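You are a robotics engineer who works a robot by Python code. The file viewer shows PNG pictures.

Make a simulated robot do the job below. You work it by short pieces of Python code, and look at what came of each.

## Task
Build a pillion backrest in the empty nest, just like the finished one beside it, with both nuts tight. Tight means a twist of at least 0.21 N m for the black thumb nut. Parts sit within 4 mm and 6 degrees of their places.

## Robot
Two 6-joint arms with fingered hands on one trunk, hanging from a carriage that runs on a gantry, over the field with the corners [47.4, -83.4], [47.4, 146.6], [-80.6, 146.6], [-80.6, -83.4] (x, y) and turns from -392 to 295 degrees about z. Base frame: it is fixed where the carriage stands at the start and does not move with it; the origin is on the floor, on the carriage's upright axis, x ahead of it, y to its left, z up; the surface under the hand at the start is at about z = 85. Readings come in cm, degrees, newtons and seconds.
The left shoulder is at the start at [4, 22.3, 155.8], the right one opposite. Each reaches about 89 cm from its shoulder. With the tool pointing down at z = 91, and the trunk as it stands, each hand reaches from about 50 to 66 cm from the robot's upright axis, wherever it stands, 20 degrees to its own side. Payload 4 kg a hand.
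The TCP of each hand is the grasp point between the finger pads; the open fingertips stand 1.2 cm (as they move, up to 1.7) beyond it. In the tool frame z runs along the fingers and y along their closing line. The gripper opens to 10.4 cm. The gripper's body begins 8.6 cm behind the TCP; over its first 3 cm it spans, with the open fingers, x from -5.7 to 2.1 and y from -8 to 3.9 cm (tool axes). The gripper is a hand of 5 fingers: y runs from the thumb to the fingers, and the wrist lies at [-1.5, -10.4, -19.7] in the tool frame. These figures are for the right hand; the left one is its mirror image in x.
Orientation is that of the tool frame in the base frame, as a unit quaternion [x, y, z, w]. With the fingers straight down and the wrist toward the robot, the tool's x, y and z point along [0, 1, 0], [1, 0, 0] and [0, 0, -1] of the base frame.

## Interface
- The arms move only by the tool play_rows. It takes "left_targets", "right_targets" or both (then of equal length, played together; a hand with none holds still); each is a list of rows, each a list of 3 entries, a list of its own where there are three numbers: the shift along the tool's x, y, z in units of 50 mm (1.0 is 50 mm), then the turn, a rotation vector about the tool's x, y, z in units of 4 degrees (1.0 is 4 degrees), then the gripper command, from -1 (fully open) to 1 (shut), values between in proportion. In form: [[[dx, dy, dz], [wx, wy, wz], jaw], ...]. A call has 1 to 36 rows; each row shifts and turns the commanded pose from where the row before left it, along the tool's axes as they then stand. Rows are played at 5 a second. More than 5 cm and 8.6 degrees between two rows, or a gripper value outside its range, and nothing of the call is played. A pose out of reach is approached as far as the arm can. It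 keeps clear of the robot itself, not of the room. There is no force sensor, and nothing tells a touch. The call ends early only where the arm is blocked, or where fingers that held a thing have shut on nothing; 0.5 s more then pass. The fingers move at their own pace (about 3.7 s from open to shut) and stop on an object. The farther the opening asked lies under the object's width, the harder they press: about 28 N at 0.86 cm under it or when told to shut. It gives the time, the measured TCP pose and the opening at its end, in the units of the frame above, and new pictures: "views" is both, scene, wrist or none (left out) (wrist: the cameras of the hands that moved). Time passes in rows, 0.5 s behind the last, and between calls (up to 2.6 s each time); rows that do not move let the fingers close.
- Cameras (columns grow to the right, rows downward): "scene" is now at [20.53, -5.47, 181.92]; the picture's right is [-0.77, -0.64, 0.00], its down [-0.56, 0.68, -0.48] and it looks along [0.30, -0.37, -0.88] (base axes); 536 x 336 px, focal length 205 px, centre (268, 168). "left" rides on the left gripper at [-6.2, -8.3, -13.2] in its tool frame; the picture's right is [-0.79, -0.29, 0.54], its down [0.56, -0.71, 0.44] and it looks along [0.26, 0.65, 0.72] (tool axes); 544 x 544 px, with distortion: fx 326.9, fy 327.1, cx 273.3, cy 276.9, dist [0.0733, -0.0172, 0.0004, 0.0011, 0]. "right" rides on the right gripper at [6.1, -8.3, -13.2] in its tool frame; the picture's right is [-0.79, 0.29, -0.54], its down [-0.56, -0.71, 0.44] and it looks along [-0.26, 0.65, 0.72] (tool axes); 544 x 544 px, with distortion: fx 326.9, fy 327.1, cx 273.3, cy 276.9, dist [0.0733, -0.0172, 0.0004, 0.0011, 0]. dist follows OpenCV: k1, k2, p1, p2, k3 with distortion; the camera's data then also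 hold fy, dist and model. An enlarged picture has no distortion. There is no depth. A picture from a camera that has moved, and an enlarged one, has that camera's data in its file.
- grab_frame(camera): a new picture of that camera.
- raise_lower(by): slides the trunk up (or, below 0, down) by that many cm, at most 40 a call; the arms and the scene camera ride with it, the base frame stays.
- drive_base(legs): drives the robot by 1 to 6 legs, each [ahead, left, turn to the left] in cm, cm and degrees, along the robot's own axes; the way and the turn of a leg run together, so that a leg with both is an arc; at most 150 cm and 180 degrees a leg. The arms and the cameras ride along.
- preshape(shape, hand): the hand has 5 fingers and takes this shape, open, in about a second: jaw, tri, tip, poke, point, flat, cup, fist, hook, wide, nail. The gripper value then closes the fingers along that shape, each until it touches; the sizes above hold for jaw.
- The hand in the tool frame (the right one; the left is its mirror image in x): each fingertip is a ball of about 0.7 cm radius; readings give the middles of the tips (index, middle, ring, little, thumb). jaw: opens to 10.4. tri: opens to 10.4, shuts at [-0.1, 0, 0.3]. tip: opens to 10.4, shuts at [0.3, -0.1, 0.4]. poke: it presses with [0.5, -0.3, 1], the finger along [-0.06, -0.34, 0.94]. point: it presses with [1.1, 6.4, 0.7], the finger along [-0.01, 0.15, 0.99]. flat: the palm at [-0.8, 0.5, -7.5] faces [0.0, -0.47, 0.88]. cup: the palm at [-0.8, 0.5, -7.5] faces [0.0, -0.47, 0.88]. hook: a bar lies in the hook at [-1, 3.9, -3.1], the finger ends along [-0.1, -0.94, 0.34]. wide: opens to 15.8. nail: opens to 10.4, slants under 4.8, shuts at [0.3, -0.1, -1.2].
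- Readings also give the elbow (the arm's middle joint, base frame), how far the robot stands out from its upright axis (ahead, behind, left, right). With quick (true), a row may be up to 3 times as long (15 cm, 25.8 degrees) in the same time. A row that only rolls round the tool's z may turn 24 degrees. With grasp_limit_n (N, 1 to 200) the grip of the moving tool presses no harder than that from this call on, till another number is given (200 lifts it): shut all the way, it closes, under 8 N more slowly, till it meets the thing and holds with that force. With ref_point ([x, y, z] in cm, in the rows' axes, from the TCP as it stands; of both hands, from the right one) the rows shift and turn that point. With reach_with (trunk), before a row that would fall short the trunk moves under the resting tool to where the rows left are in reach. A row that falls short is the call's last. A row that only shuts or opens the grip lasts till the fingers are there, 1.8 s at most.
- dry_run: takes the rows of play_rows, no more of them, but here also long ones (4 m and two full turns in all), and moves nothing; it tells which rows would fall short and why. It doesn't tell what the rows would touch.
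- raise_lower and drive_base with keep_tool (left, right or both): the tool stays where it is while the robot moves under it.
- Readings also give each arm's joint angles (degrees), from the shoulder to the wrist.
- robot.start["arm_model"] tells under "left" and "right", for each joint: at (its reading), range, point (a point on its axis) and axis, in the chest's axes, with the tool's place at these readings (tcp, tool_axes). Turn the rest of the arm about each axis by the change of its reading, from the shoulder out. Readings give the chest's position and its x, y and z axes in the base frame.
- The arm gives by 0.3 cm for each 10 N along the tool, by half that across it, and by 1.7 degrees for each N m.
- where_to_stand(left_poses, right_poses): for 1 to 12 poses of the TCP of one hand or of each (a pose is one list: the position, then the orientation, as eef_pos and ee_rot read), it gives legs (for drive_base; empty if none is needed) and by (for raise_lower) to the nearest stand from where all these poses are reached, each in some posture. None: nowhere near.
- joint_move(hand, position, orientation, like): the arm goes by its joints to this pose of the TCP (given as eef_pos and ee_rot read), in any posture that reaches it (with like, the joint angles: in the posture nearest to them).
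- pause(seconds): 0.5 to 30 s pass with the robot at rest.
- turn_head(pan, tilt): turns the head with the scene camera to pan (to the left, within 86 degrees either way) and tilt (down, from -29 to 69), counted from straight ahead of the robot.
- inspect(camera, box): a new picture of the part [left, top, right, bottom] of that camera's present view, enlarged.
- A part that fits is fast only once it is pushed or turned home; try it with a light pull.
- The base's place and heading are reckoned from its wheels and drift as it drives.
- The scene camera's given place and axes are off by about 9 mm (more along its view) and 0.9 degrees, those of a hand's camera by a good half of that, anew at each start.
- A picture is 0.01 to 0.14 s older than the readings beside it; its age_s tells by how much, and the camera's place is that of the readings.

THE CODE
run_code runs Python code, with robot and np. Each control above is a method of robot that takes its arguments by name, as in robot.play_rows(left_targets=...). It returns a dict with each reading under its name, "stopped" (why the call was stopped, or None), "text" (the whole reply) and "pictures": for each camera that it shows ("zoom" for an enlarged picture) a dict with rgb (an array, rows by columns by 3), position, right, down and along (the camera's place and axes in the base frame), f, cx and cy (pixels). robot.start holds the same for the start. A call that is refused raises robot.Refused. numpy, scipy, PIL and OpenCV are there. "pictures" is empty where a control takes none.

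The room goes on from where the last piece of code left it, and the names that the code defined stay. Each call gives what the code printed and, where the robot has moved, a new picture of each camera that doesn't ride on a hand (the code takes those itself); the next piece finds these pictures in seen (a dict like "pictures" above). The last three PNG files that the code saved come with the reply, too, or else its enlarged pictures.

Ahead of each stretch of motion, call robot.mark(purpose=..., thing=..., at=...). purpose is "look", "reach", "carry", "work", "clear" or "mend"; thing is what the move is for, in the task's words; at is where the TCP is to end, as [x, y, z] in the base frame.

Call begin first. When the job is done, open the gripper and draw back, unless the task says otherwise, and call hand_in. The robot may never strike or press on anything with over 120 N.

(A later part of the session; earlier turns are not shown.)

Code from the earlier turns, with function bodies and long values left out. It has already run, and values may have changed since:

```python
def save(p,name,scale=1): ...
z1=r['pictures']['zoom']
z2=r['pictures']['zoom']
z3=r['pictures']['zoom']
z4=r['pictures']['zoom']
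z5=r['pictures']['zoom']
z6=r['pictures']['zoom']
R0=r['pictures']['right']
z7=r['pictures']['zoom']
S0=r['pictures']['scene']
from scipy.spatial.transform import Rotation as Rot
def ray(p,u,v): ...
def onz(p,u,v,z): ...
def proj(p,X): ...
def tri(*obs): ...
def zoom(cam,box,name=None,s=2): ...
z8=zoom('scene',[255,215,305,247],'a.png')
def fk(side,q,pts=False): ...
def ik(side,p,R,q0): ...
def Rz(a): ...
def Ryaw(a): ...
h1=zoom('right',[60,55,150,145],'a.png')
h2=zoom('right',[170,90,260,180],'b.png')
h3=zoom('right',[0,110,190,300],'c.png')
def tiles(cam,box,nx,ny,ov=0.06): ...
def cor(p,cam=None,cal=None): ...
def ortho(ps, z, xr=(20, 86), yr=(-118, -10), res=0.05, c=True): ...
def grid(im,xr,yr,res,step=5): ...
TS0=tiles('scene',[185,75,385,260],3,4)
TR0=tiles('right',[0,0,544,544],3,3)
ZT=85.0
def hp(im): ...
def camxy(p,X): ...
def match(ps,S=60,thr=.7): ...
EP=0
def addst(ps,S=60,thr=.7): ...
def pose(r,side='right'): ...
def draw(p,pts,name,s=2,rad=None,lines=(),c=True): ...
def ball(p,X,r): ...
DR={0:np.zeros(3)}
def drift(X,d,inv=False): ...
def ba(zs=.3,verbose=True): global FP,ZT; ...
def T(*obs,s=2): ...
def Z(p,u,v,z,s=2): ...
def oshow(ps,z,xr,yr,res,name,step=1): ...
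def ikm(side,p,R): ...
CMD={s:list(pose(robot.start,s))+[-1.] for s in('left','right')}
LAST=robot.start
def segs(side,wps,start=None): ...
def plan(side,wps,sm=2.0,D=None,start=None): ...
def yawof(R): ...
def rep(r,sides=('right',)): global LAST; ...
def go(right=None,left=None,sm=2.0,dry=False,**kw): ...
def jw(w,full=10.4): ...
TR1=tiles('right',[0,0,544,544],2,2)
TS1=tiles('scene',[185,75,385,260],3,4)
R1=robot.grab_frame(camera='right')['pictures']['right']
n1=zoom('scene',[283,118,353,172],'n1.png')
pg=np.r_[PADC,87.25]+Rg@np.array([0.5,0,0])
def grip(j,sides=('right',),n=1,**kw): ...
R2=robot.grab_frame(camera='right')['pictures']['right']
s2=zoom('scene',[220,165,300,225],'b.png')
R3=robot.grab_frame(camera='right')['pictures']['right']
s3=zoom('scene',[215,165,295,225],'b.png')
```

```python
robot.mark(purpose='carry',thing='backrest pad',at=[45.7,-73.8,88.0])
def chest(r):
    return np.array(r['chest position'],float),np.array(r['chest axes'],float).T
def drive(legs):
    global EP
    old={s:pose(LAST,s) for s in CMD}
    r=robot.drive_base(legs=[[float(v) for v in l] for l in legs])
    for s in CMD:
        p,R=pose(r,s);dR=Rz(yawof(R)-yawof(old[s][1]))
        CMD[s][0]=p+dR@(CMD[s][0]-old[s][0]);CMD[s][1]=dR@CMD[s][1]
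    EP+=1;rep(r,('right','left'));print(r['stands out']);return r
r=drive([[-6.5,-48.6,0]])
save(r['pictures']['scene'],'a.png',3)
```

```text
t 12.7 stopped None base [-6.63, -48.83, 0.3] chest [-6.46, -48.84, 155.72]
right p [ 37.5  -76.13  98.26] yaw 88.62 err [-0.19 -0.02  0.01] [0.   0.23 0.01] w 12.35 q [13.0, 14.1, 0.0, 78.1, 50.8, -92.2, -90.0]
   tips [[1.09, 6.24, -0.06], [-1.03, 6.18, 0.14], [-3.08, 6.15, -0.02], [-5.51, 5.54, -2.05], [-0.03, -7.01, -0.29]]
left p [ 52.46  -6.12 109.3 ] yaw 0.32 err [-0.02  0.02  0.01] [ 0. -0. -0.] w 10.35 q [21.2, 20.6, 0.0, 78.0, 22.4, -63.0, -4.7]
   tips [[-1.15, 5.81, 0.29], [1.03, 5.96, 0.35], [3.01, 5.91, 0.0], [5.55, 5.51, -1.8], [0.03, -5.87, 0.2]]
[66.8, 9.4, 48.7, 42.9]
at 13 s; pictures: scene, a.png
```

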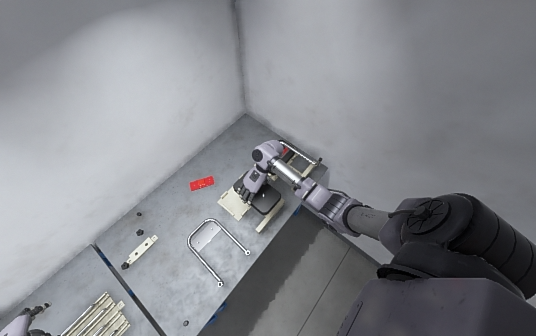

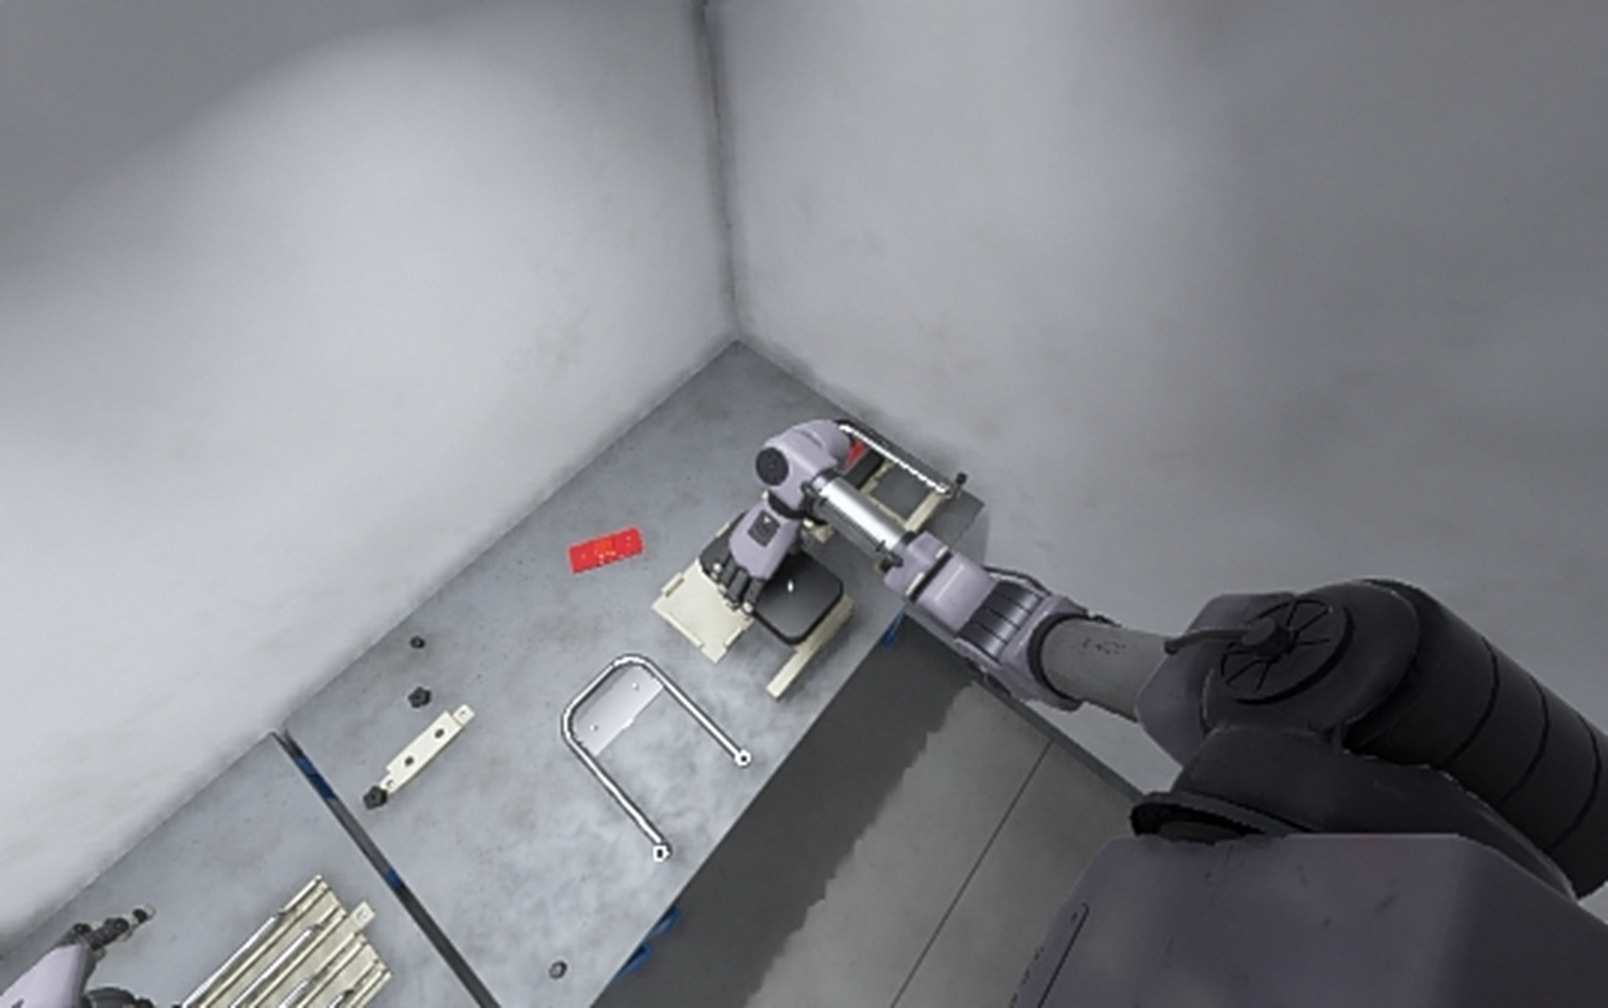

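```python
for p in TS0+TR0+TS1+TR1+[z1,z2,z3,z4,z5,z6,z7,z8,R0,S0,h1,h2,h3,R1,R2,R3,s2,s3,n1]: p['ep']=0
_cor0=cor
def cor(p,cam=None,cal=None):
    q=_cor0(p,cam,cal)
    e=p.get('ep')
    if e is not None and e!=EP and e in DR:
        q['position']=drift(q['position'],DR[e]);R=Rz(DR[e][2])
        for k in('right','down','along'): q[k]=R@q[k]
    return q
def zoom(cam,box,name=None,s=2):
    p=robot.inspect(camera=cam,box=[float(b) for b in box])['pictures']['zoom'];p['cam']=cam;p['ep']=EP
    if name: save(p,name,s)
    return p
def grab(cam,name=None,s=2):
    p=robot.grab_frame(camera=cam)['pictures'][cam];p['cam']=cam;p['ep']=EP
    if name: save(p,name,s)
    return p
def benchtiles():
    g=grab('scene');uv=proj(cor(g),[[22,-16,85],[82,-16,85],[82,-114,85],[22,-114,85]])
    b=[max(0,uv[:,0].min()),max(0,uv[:,1].min()),min(536,uv[:,0].max()),min(336,uv[:,1].max())]
    return tiles('scene',b,int(np.ceil((b[2]-b[0])/85)),int(np.ceil((b[3]-b[1])/54)))
def at(cam,X,half,name=None,s=2):
    g=grab(cam);u,v=proj(cor(g),X)[0];W,H=(536,336) if cam=='scene' else (544,544);hv=half*H/W
    u=np.clip(u,half,W-half);v=np.clip(v,hv,H-hv)
    return zoom(cam,[u-half,v-hv,u+half,v+hv],name,s)
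TS2=benchtiles();addst(TS2,S=40);TR2=tiles('right',[0,0,544,544],2,2);addst(TR2,S=40);ba()
```

```text
scene 468 matches; shift [0.   0.03] spread [0.06 0.12]
right 20 matches; shift [0.11 0.01] spread [0.02 0.12]
scene [-0.72  0.96 -0.59 -0.1   0.92 -0.08] sd [0.09 0.07 0.25 0.04 0.09 0.16]
right [-0.13 -0.36 -0.11  0.32 -0.29  0.13] sd [0.05 0.05 0.07 0.1  0.09 0.13]
z 85.35 sd 0.14 drift {1: array([0., 0., 0.]), 0: array([ 0.09, -0.16, -0.04])}
med err [0.005, 0.006, 0.004, 0.006, 0.008] max station [0.01 0.01 0.01 0.04 0.02 0.04]
at 13 s; pictures: 098_zoom.png, 099_zoom.png, 100_zoom.png
```

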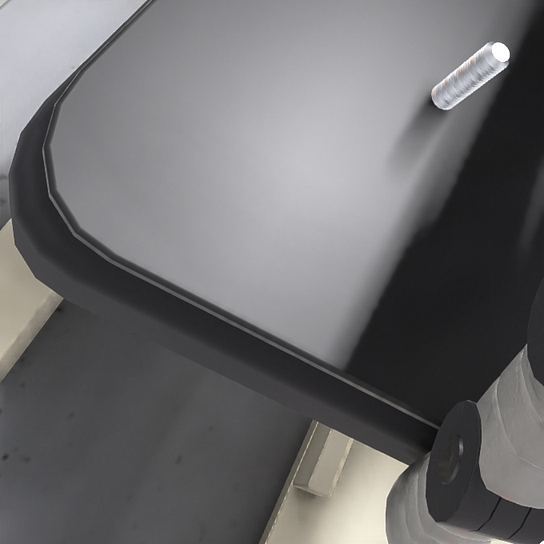

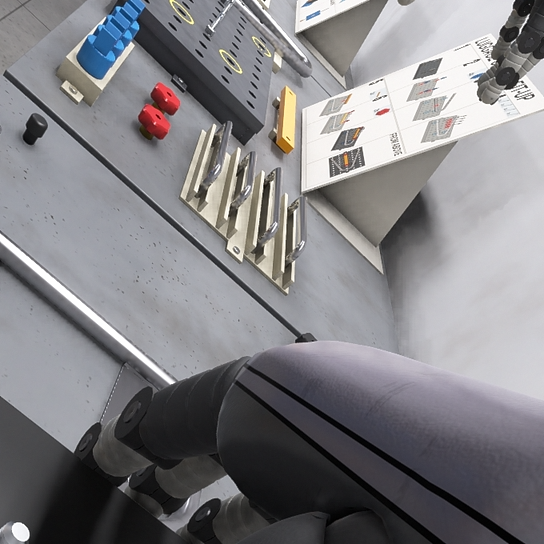

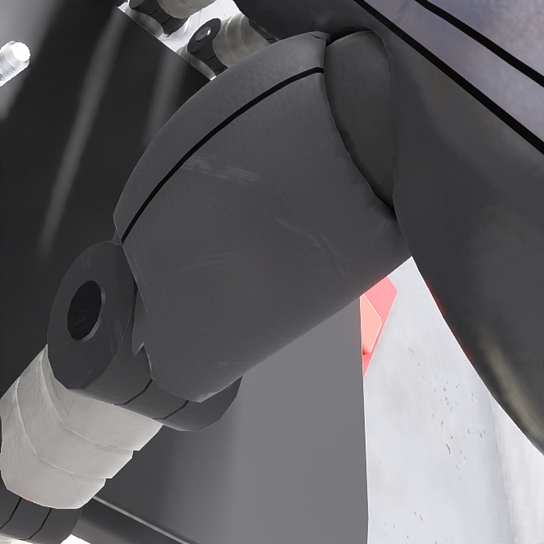

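```python
R4=grab('right','a.png');P,Rm=pose(LAST)
s4=at('scene',P+[0,0,2],42,'b.png')
oshow([R4],P[2]+1.95,(24,52),(-90,-62),.025,'o2.png',2)
NC=[Z(n1,u,v,ZT+.7) for u,v in[(427,60),(677,211),(412,520),(151,350)]];print(np.array(NC),np.mean(NC,0))
```

```text
[[ 52.65 -85.42  86.05]
 [ 38.44 -85.34  86.05]
 [ 38.58 -63.21  86.05]
 [ 52.79 -63.08  86.05]] [ 45.61 -74.26  86.05]
at 13 s; pictures: a.png, b.png, o2.png
```

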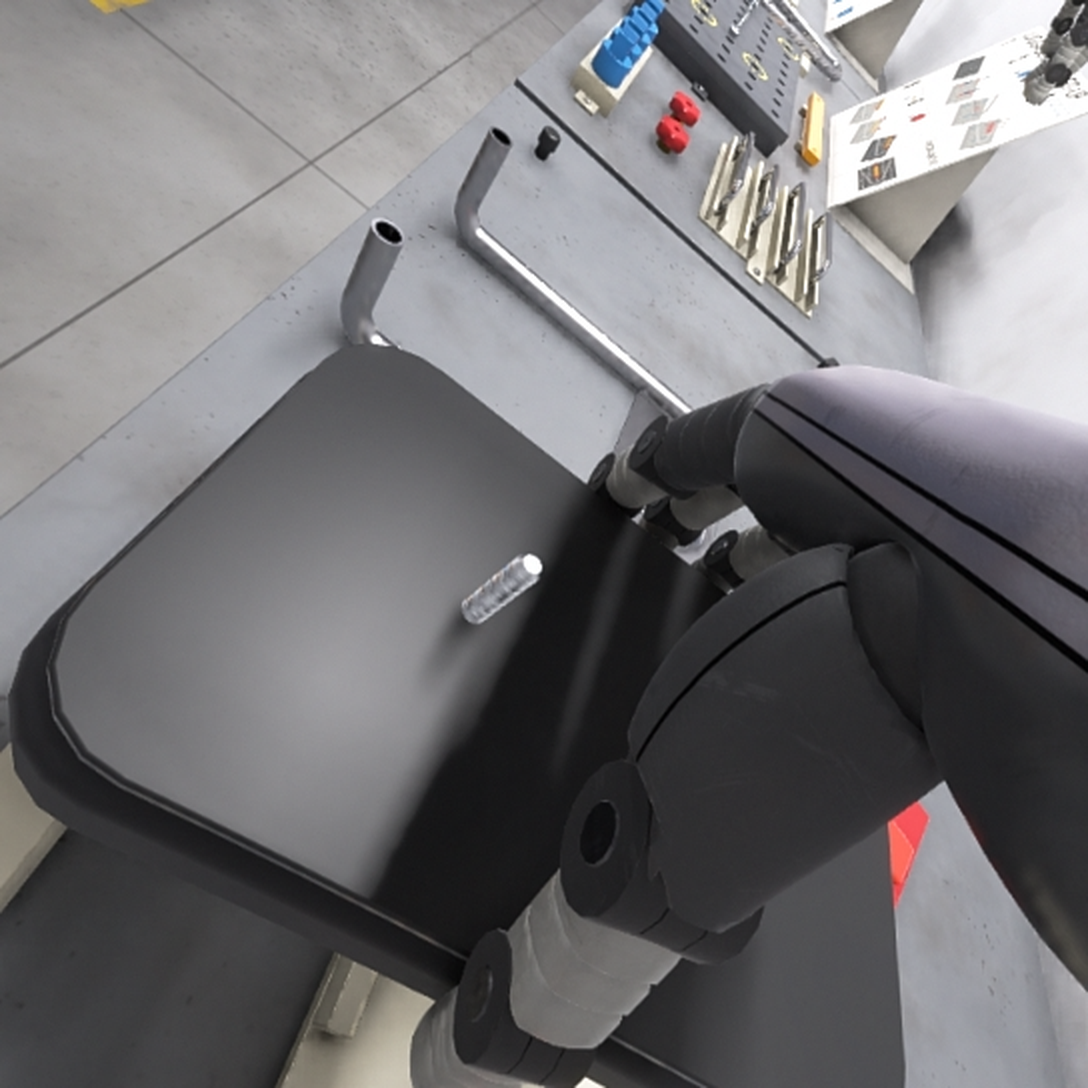

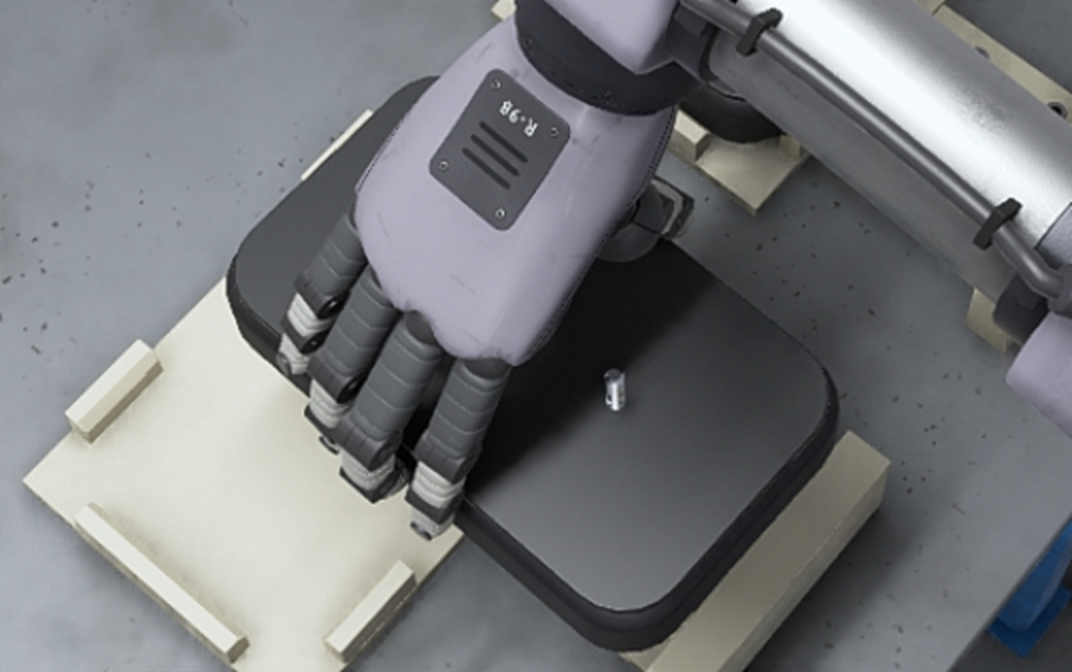

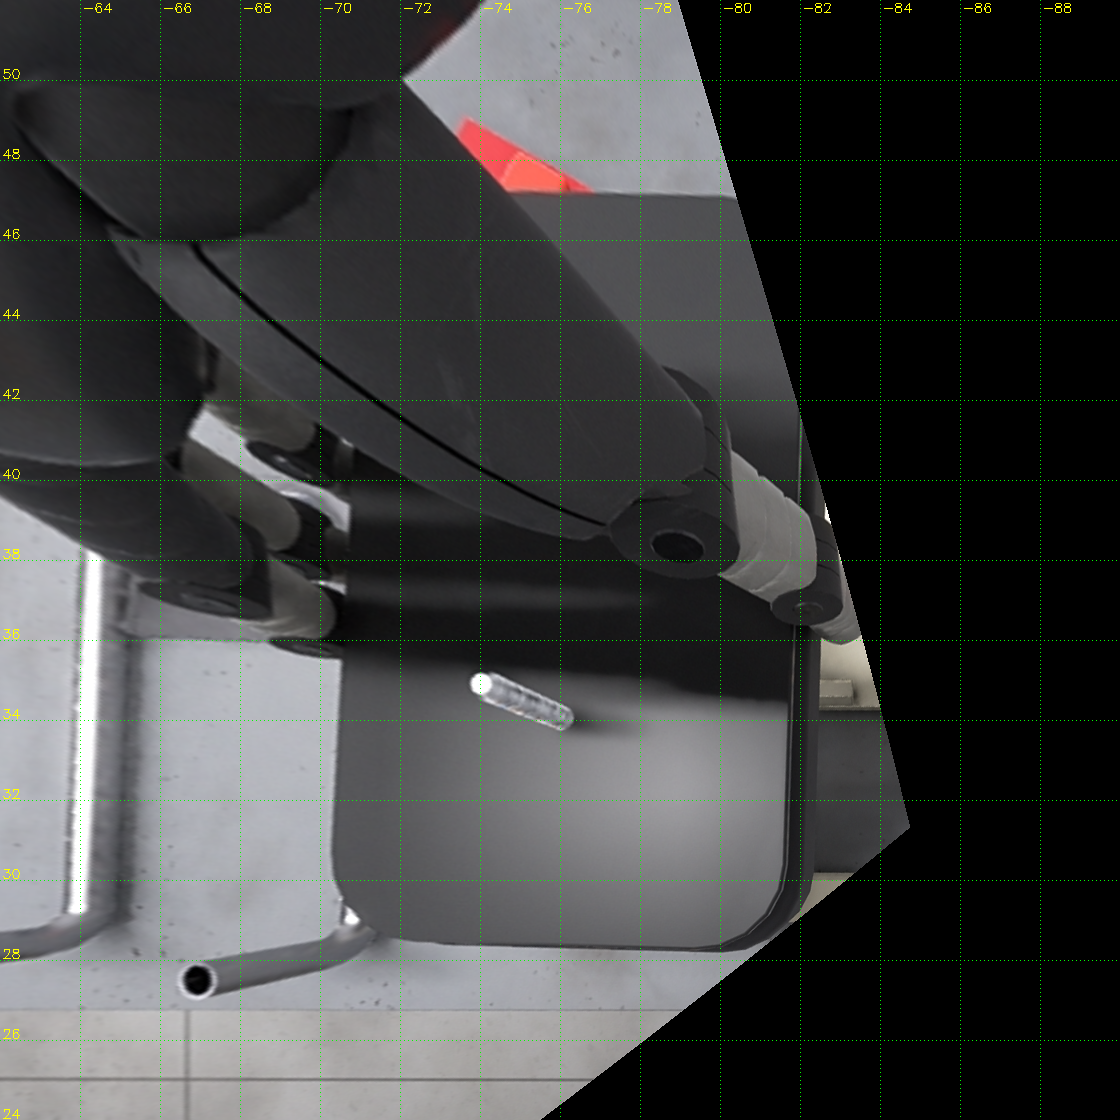

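```python
pn=np.array([45.72,-73.73,91.0])
robot.mark(purpose='carry',thing='backrest pad',at=[45.72,-73.73,88.0])
r=go([dict(p=pn+[0,0,4.5],R=Ryaw(0.8)),dict(p=pn,v=2.5)])
P,Rm=pose(LAST)
TR3=tiles('right',[0,0,544,544],2,2);addst(TR3,S=15);ba()
R5=grab('right','a.png')
s5=at('scene',P+[0,0,0],42,'b.png')
```

```text
16 rows
t 16.4 stopped None base [-6.63, -48.83, 0.3] chest [-6.47, -48.85, 155.72]
right p [ 45.37 -73.65  91.07] yaw 0.97 err [-0.35  0.08  0.07] [0.08 0.24 0.17] w 12.41 q [9.4, -2.1, 0.0, 64.4, -2.3, -37.1, 0.4]
   tips [[1.04, 6.09, 0.01], [-0.99, 6.12, 0.25], [-3.14, 6.06, -0.13], [-5.47, 5.5, -1.88], [-0.04, -7.11, -0.34]]
right 96 matches; shift [-0.12 -0.14] spread [0.06 0.08]
scene [-0.83  0.89 -1.   -0.1   0.99  0.08] sd [0.07 0.06 0.15 0.04 0.05 0.09]
right [-0.1  -0.32 -0.2   0.25 -0.27  0.27] sd [0.04 0.04 0.06 0.06 0.05 0.07]
z 85.20 sd 0.08 drift {1: array([0., 0., 0.]), 0: array([ 0.25,  0.06, -0.08])}
med err [0.006, 0.006, 0.006, 0.006, 0.01, 0.008] max station [0.01 0.02 0.04 0.06 0.05 0.04]
at 16 s; pictures: scene, a.png, b.png
```

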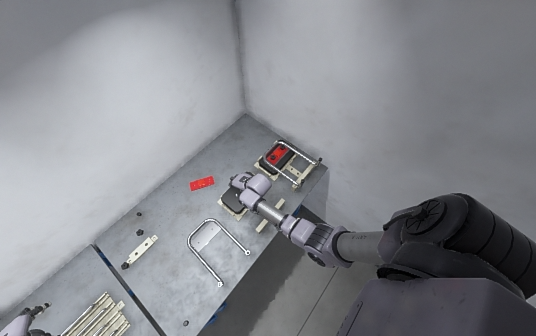

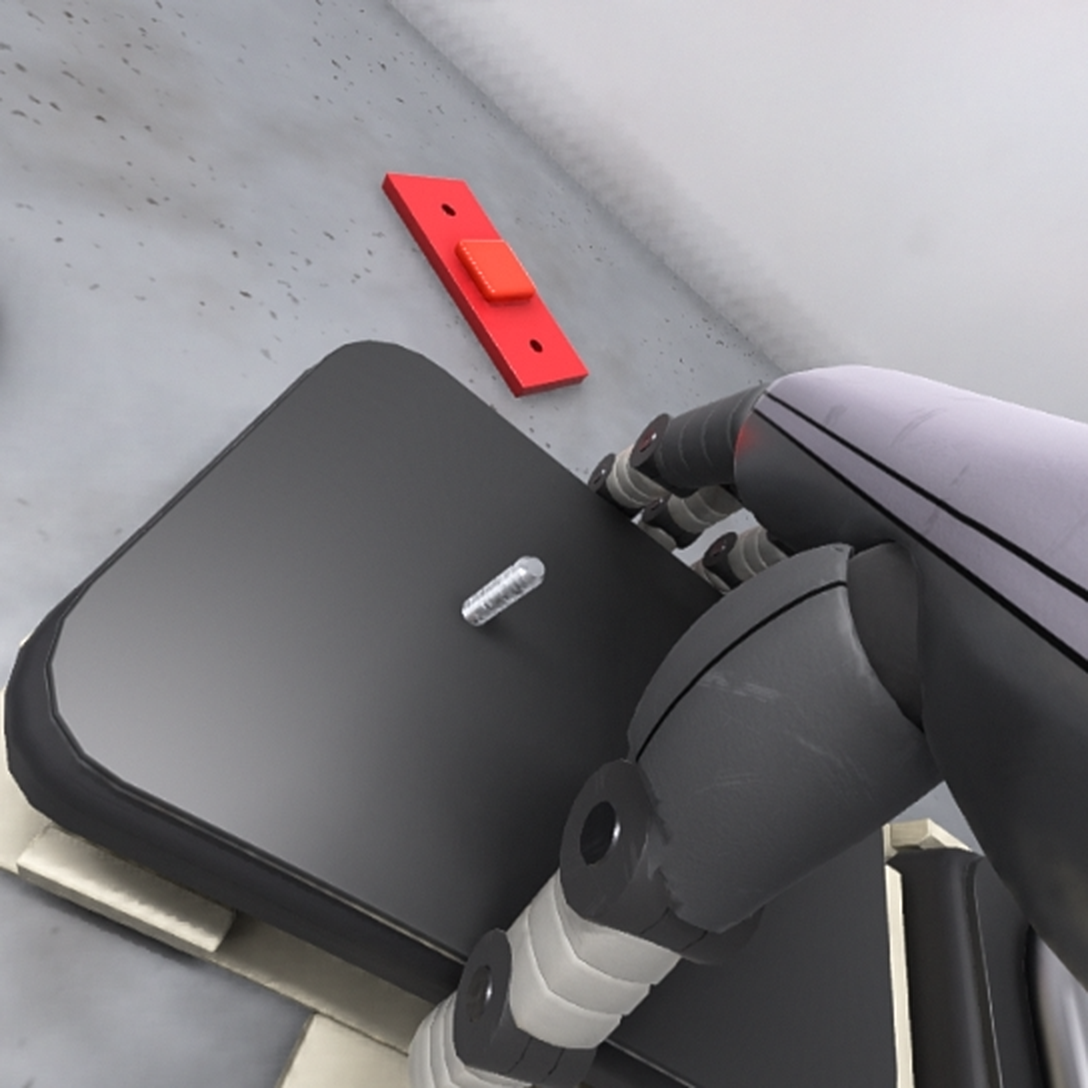

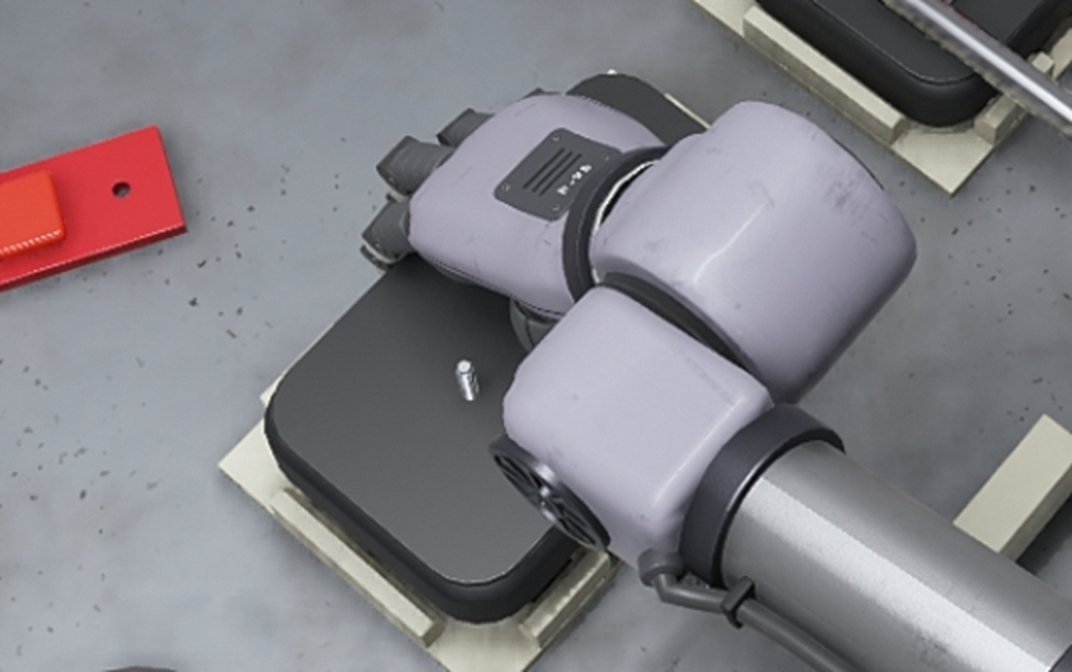

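```python
st=T((s5,464,367),(R5,532,569));sb=T((s5,470,394),(R5,475,614));print(st,sb)
NC=[Z(n1,u,v,ZT+.7) for u,v in[(427,60),(677,211),(412,520),(151,350)]];print(np.array(NC),np.mean(NC,0))
print('corner',T((n1,151,350),(s5,219,465)))
print('red',T((z6,131,290),(R5,448,210)),T((z6,301,241),(R5,536,346),(s5,121,189)))
oshow([R5],sb[0][2],(36,56),(-86,-62),.02,'o2.png',2)
oshow([s5],sb[0][2],(36,56),(-86,-62),.02,'o1.png',2)
oshow(TS1,ZT+.7,(36,56),(-86,-62),.02,'o3.png',2)
```

```text
(array([ 45.16, -70.23,  95.11]), [0.0, 0.0]) (array([ 45.04, -70.1 ,  92.95]), [0.06, 0.06])
[[ 52.75 -85.59  85.9 ]
 [ 38.46 -85.46  85.9 ]
 [ 38.68 -63.2   85.9 ]
 [ 52.97 -63.12  85.9 ]] [ 45.71 -74.34  85.9 ]
corner (array([ 52.99, -63.2 ,  85.76]), [0.02, 0.02])
red (array([ 68.42, -61.88,  85.9 ]), [0.03, 0.03]) (array([ 64.36, -68.81,  85.92]), [0.02, 0.02, 0.05])
at 16 s; pictures: o2.png, o1.png, o3.png
```

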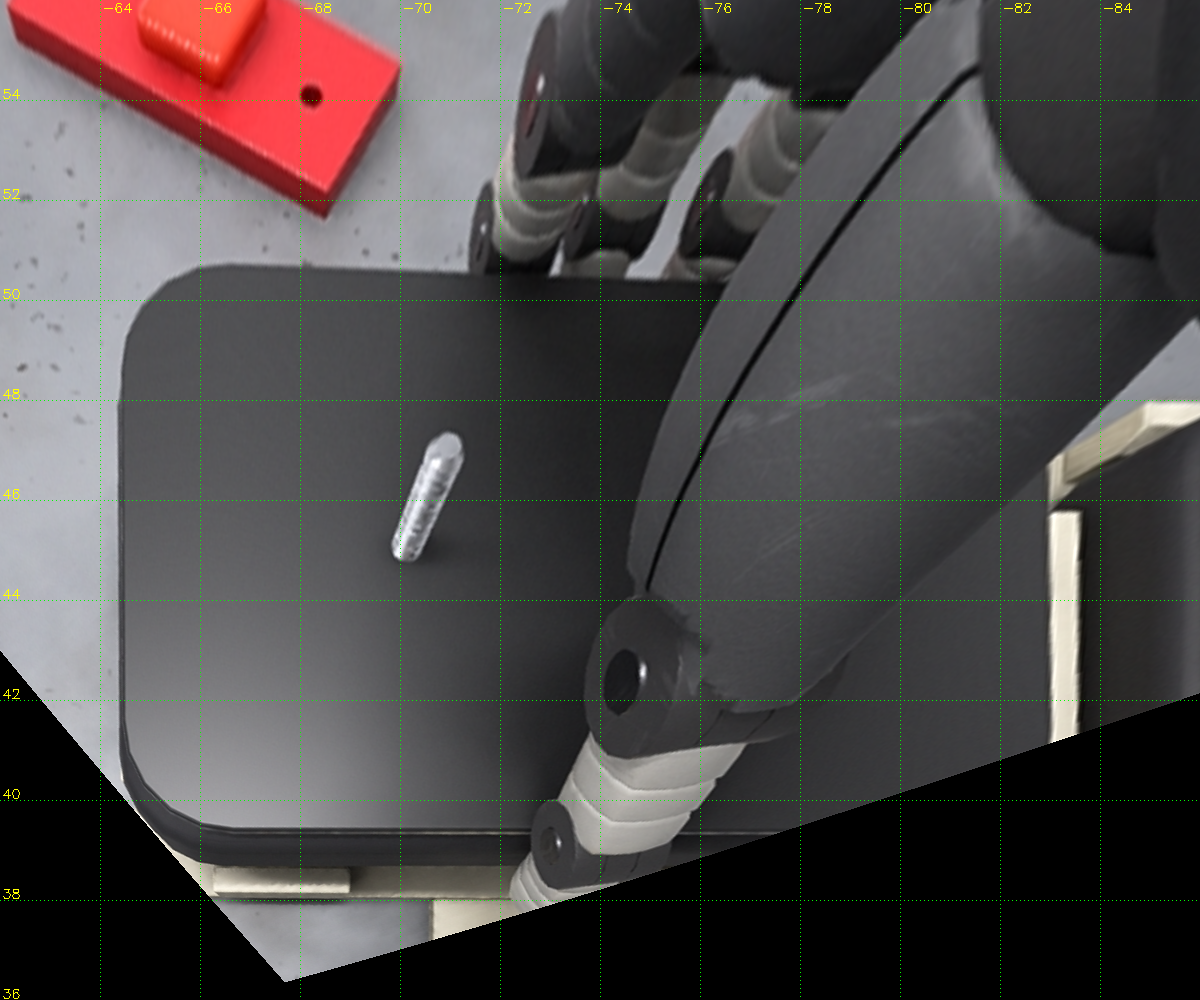

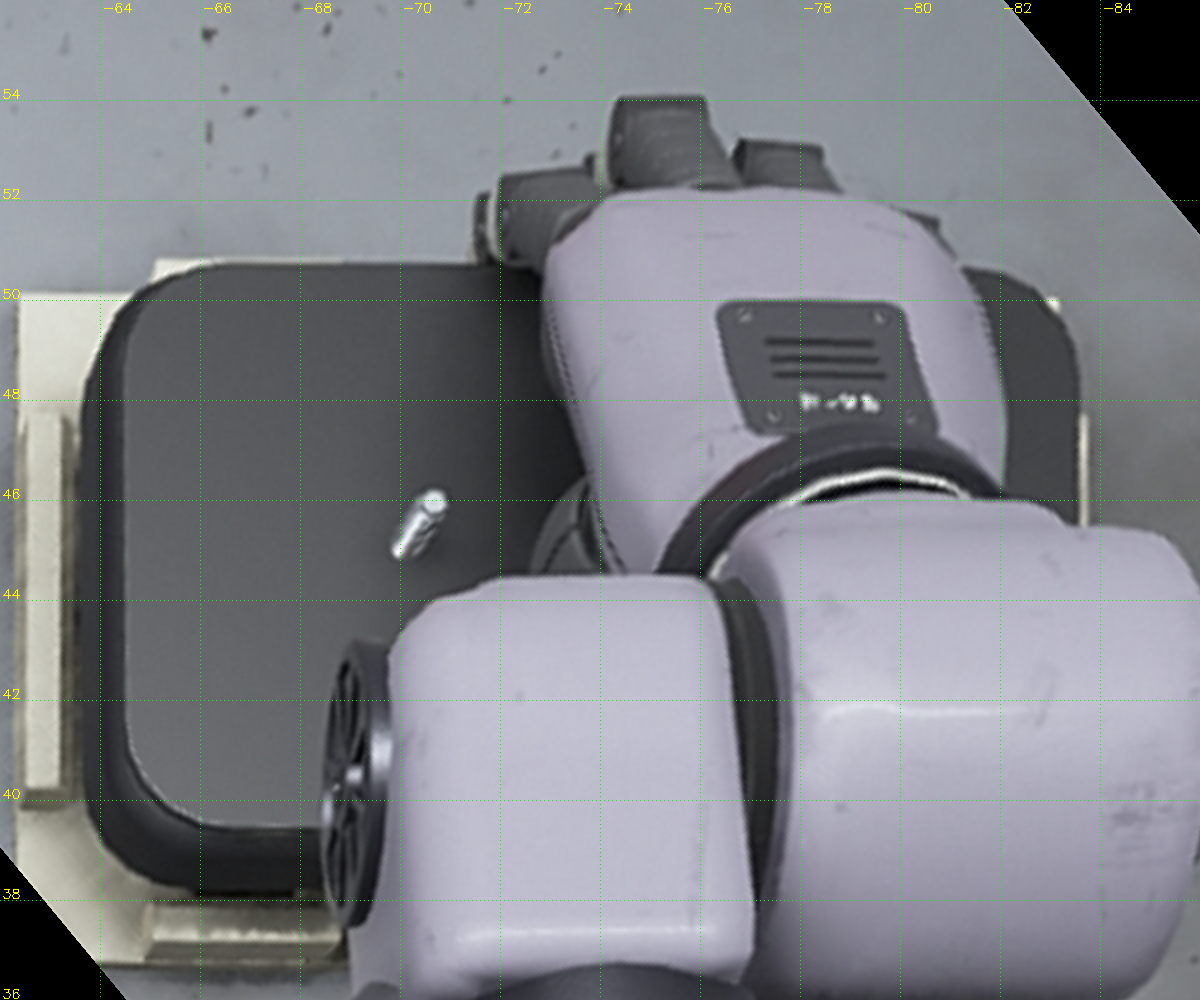

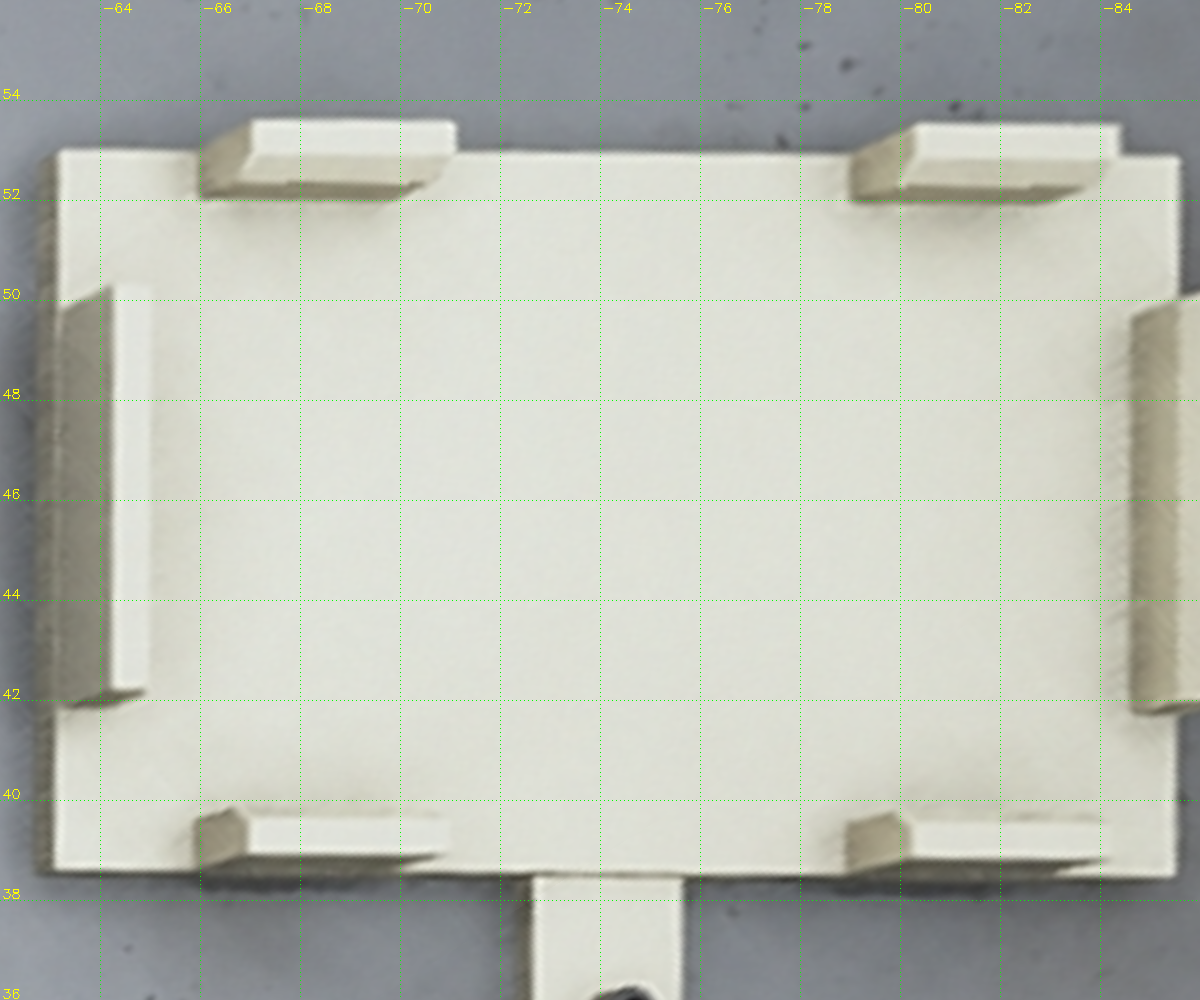

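```python
def sync(*sides):
    for s in sides or('right',): CMD[s][0],CMD[s][1]=pose(LAST,s)
def Rx(a): return Rot.from_euler('x',a,degrees=True).as_matrix()
def Ry(a): return Rot.from_euler('y',a,degrees=True).as_matrix()
sync();P,Rm=pose(LAST)
r=go([dict(p=P+[.68,-.32,-.9],R=Rx(-1.5)@Rm,v=.9),dict(p=P+[.68,-.32,-3.2],v=.8)])
P,Rm=pose(LAST)
R6=grab('right','a.png')
s6=at('scene',P+[0,0,0],42,'b.png')
```

```text
7 rows
t 18.3 stopped None base [-6.64, -48.83, 0.3] chest [-6.48, -48.86, 155.74]
right p [ 46.27 -73.99  88.22] yaw 0.81 err [ 0.22 -0.02  0.35] [-0.28 -0.34 -0.15] w 12.46 q [13.5, -2.2, 0.0, 52.3, -6.3, -28.8, 3.2]
   tips [[1.04, 6.09, 0.01], [-0.99, 6.12, 0.25], [-3.14, 6.06, -0.13], [-5.47, 5.5, -1.88], [0.14, -7.2, -0.41]]
at 18 s; pictures: scene, a.png, b.png
```

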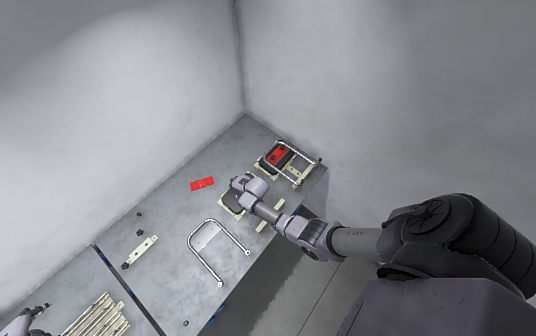

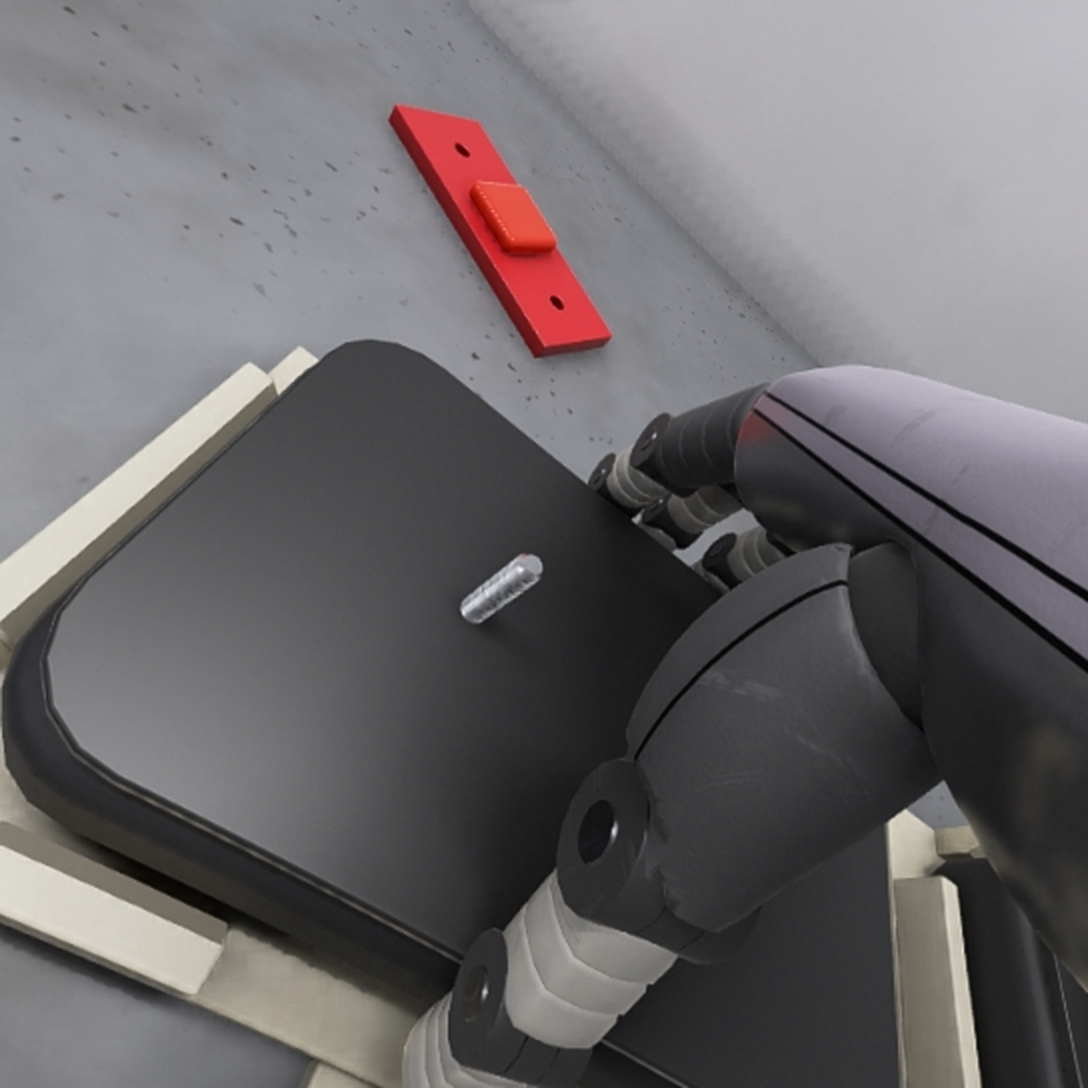

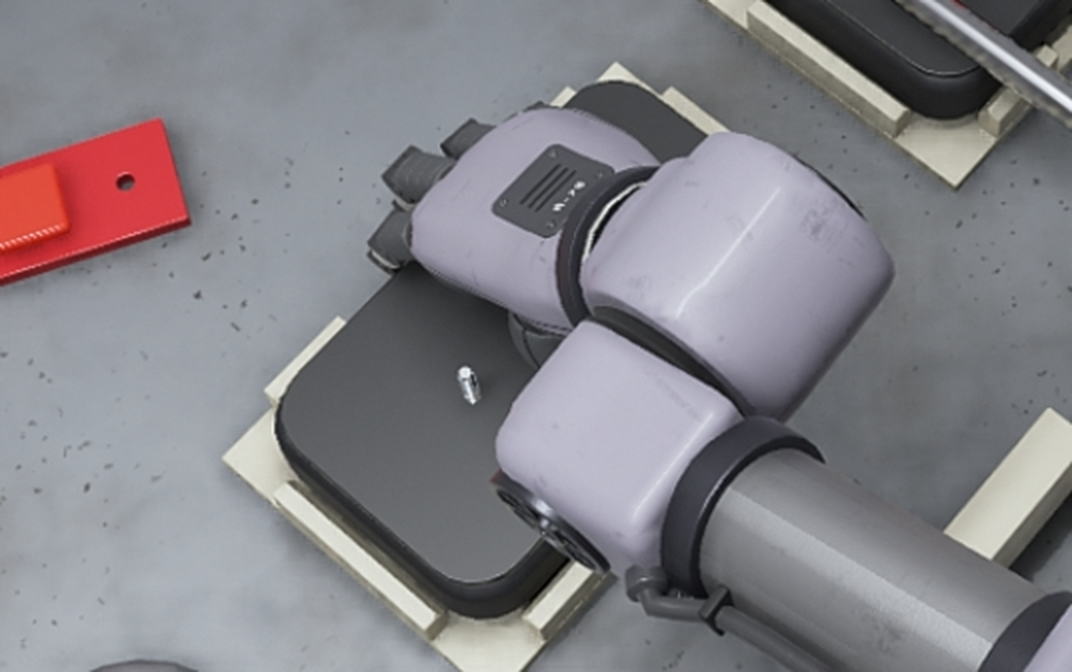

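```python
print(T((s6,465,372),(R6,530,566)))
robot.mark(purpose='clear',thing='backrest pad',at=[45.5,-72.5,96.5])
P,Rm=pose(LAST)
r=grip(jw(14.3,15.8));sync()
r=go([dict(p=P+[0,0,4],v=2),dict(p=[45.5,-72.5,96.5],R=Ryaw(8),v=3)])
R7=grab('right','a.png');P,Rm=pose(LAST)
s7=at('scene',[45.7,-74.3,90],42,'b.png')
oshow(TS2,ZT+.8,(22,54),(-62,-36),.03,'o1.png',2)
```

```text
(array([ 46.  , -70.41,  92.09]), [0.01, 0.01])
t 20.0 stopped None base [-6.63, -48.83, 0.3] chest [-6.46, -48.86, 155.72]
right p [ 46.21 -73.94  88.01] yaw 0.97 err [0.16 0.03 0.14] [-0.04  0.23  0.  ] w 14.62 q [13.9, -2.1, 0.0, 51.3, -5.7, -28.7, 2.8]
   tips [[1.31, 7.66, -1.02], [-0.97, 7.79, -0.93], [-3.36, 7.81, -1.28], [-5.92, 7.17, -3.16], [-0.01, -8.39, -1.47]]
6 rows
t 21.7 stopped None base [-6.63, -48.84, 0.3] chest [-6.46, -48.86, 155.72]
right p [ 45.49 -72.71  96.4 ] yaw 8.19 err [-0.01 -0.21 -0.1 ] [-0.25  0.06  0.19] w 14.27 q [6.7, -2.2, 0.0, 79.2, 3.5, -49.2, -9.7]
   tips [[1.31, 7.66, -1.02], [-0.97, 7.79, -0.93], [-3.36, 7.81, -1.28], [-5.92, 7.17, -3.16], [0.06, -7.95, -1.09]]
at 22 s; pictures: scene, a.png, b.png, o1.png
```

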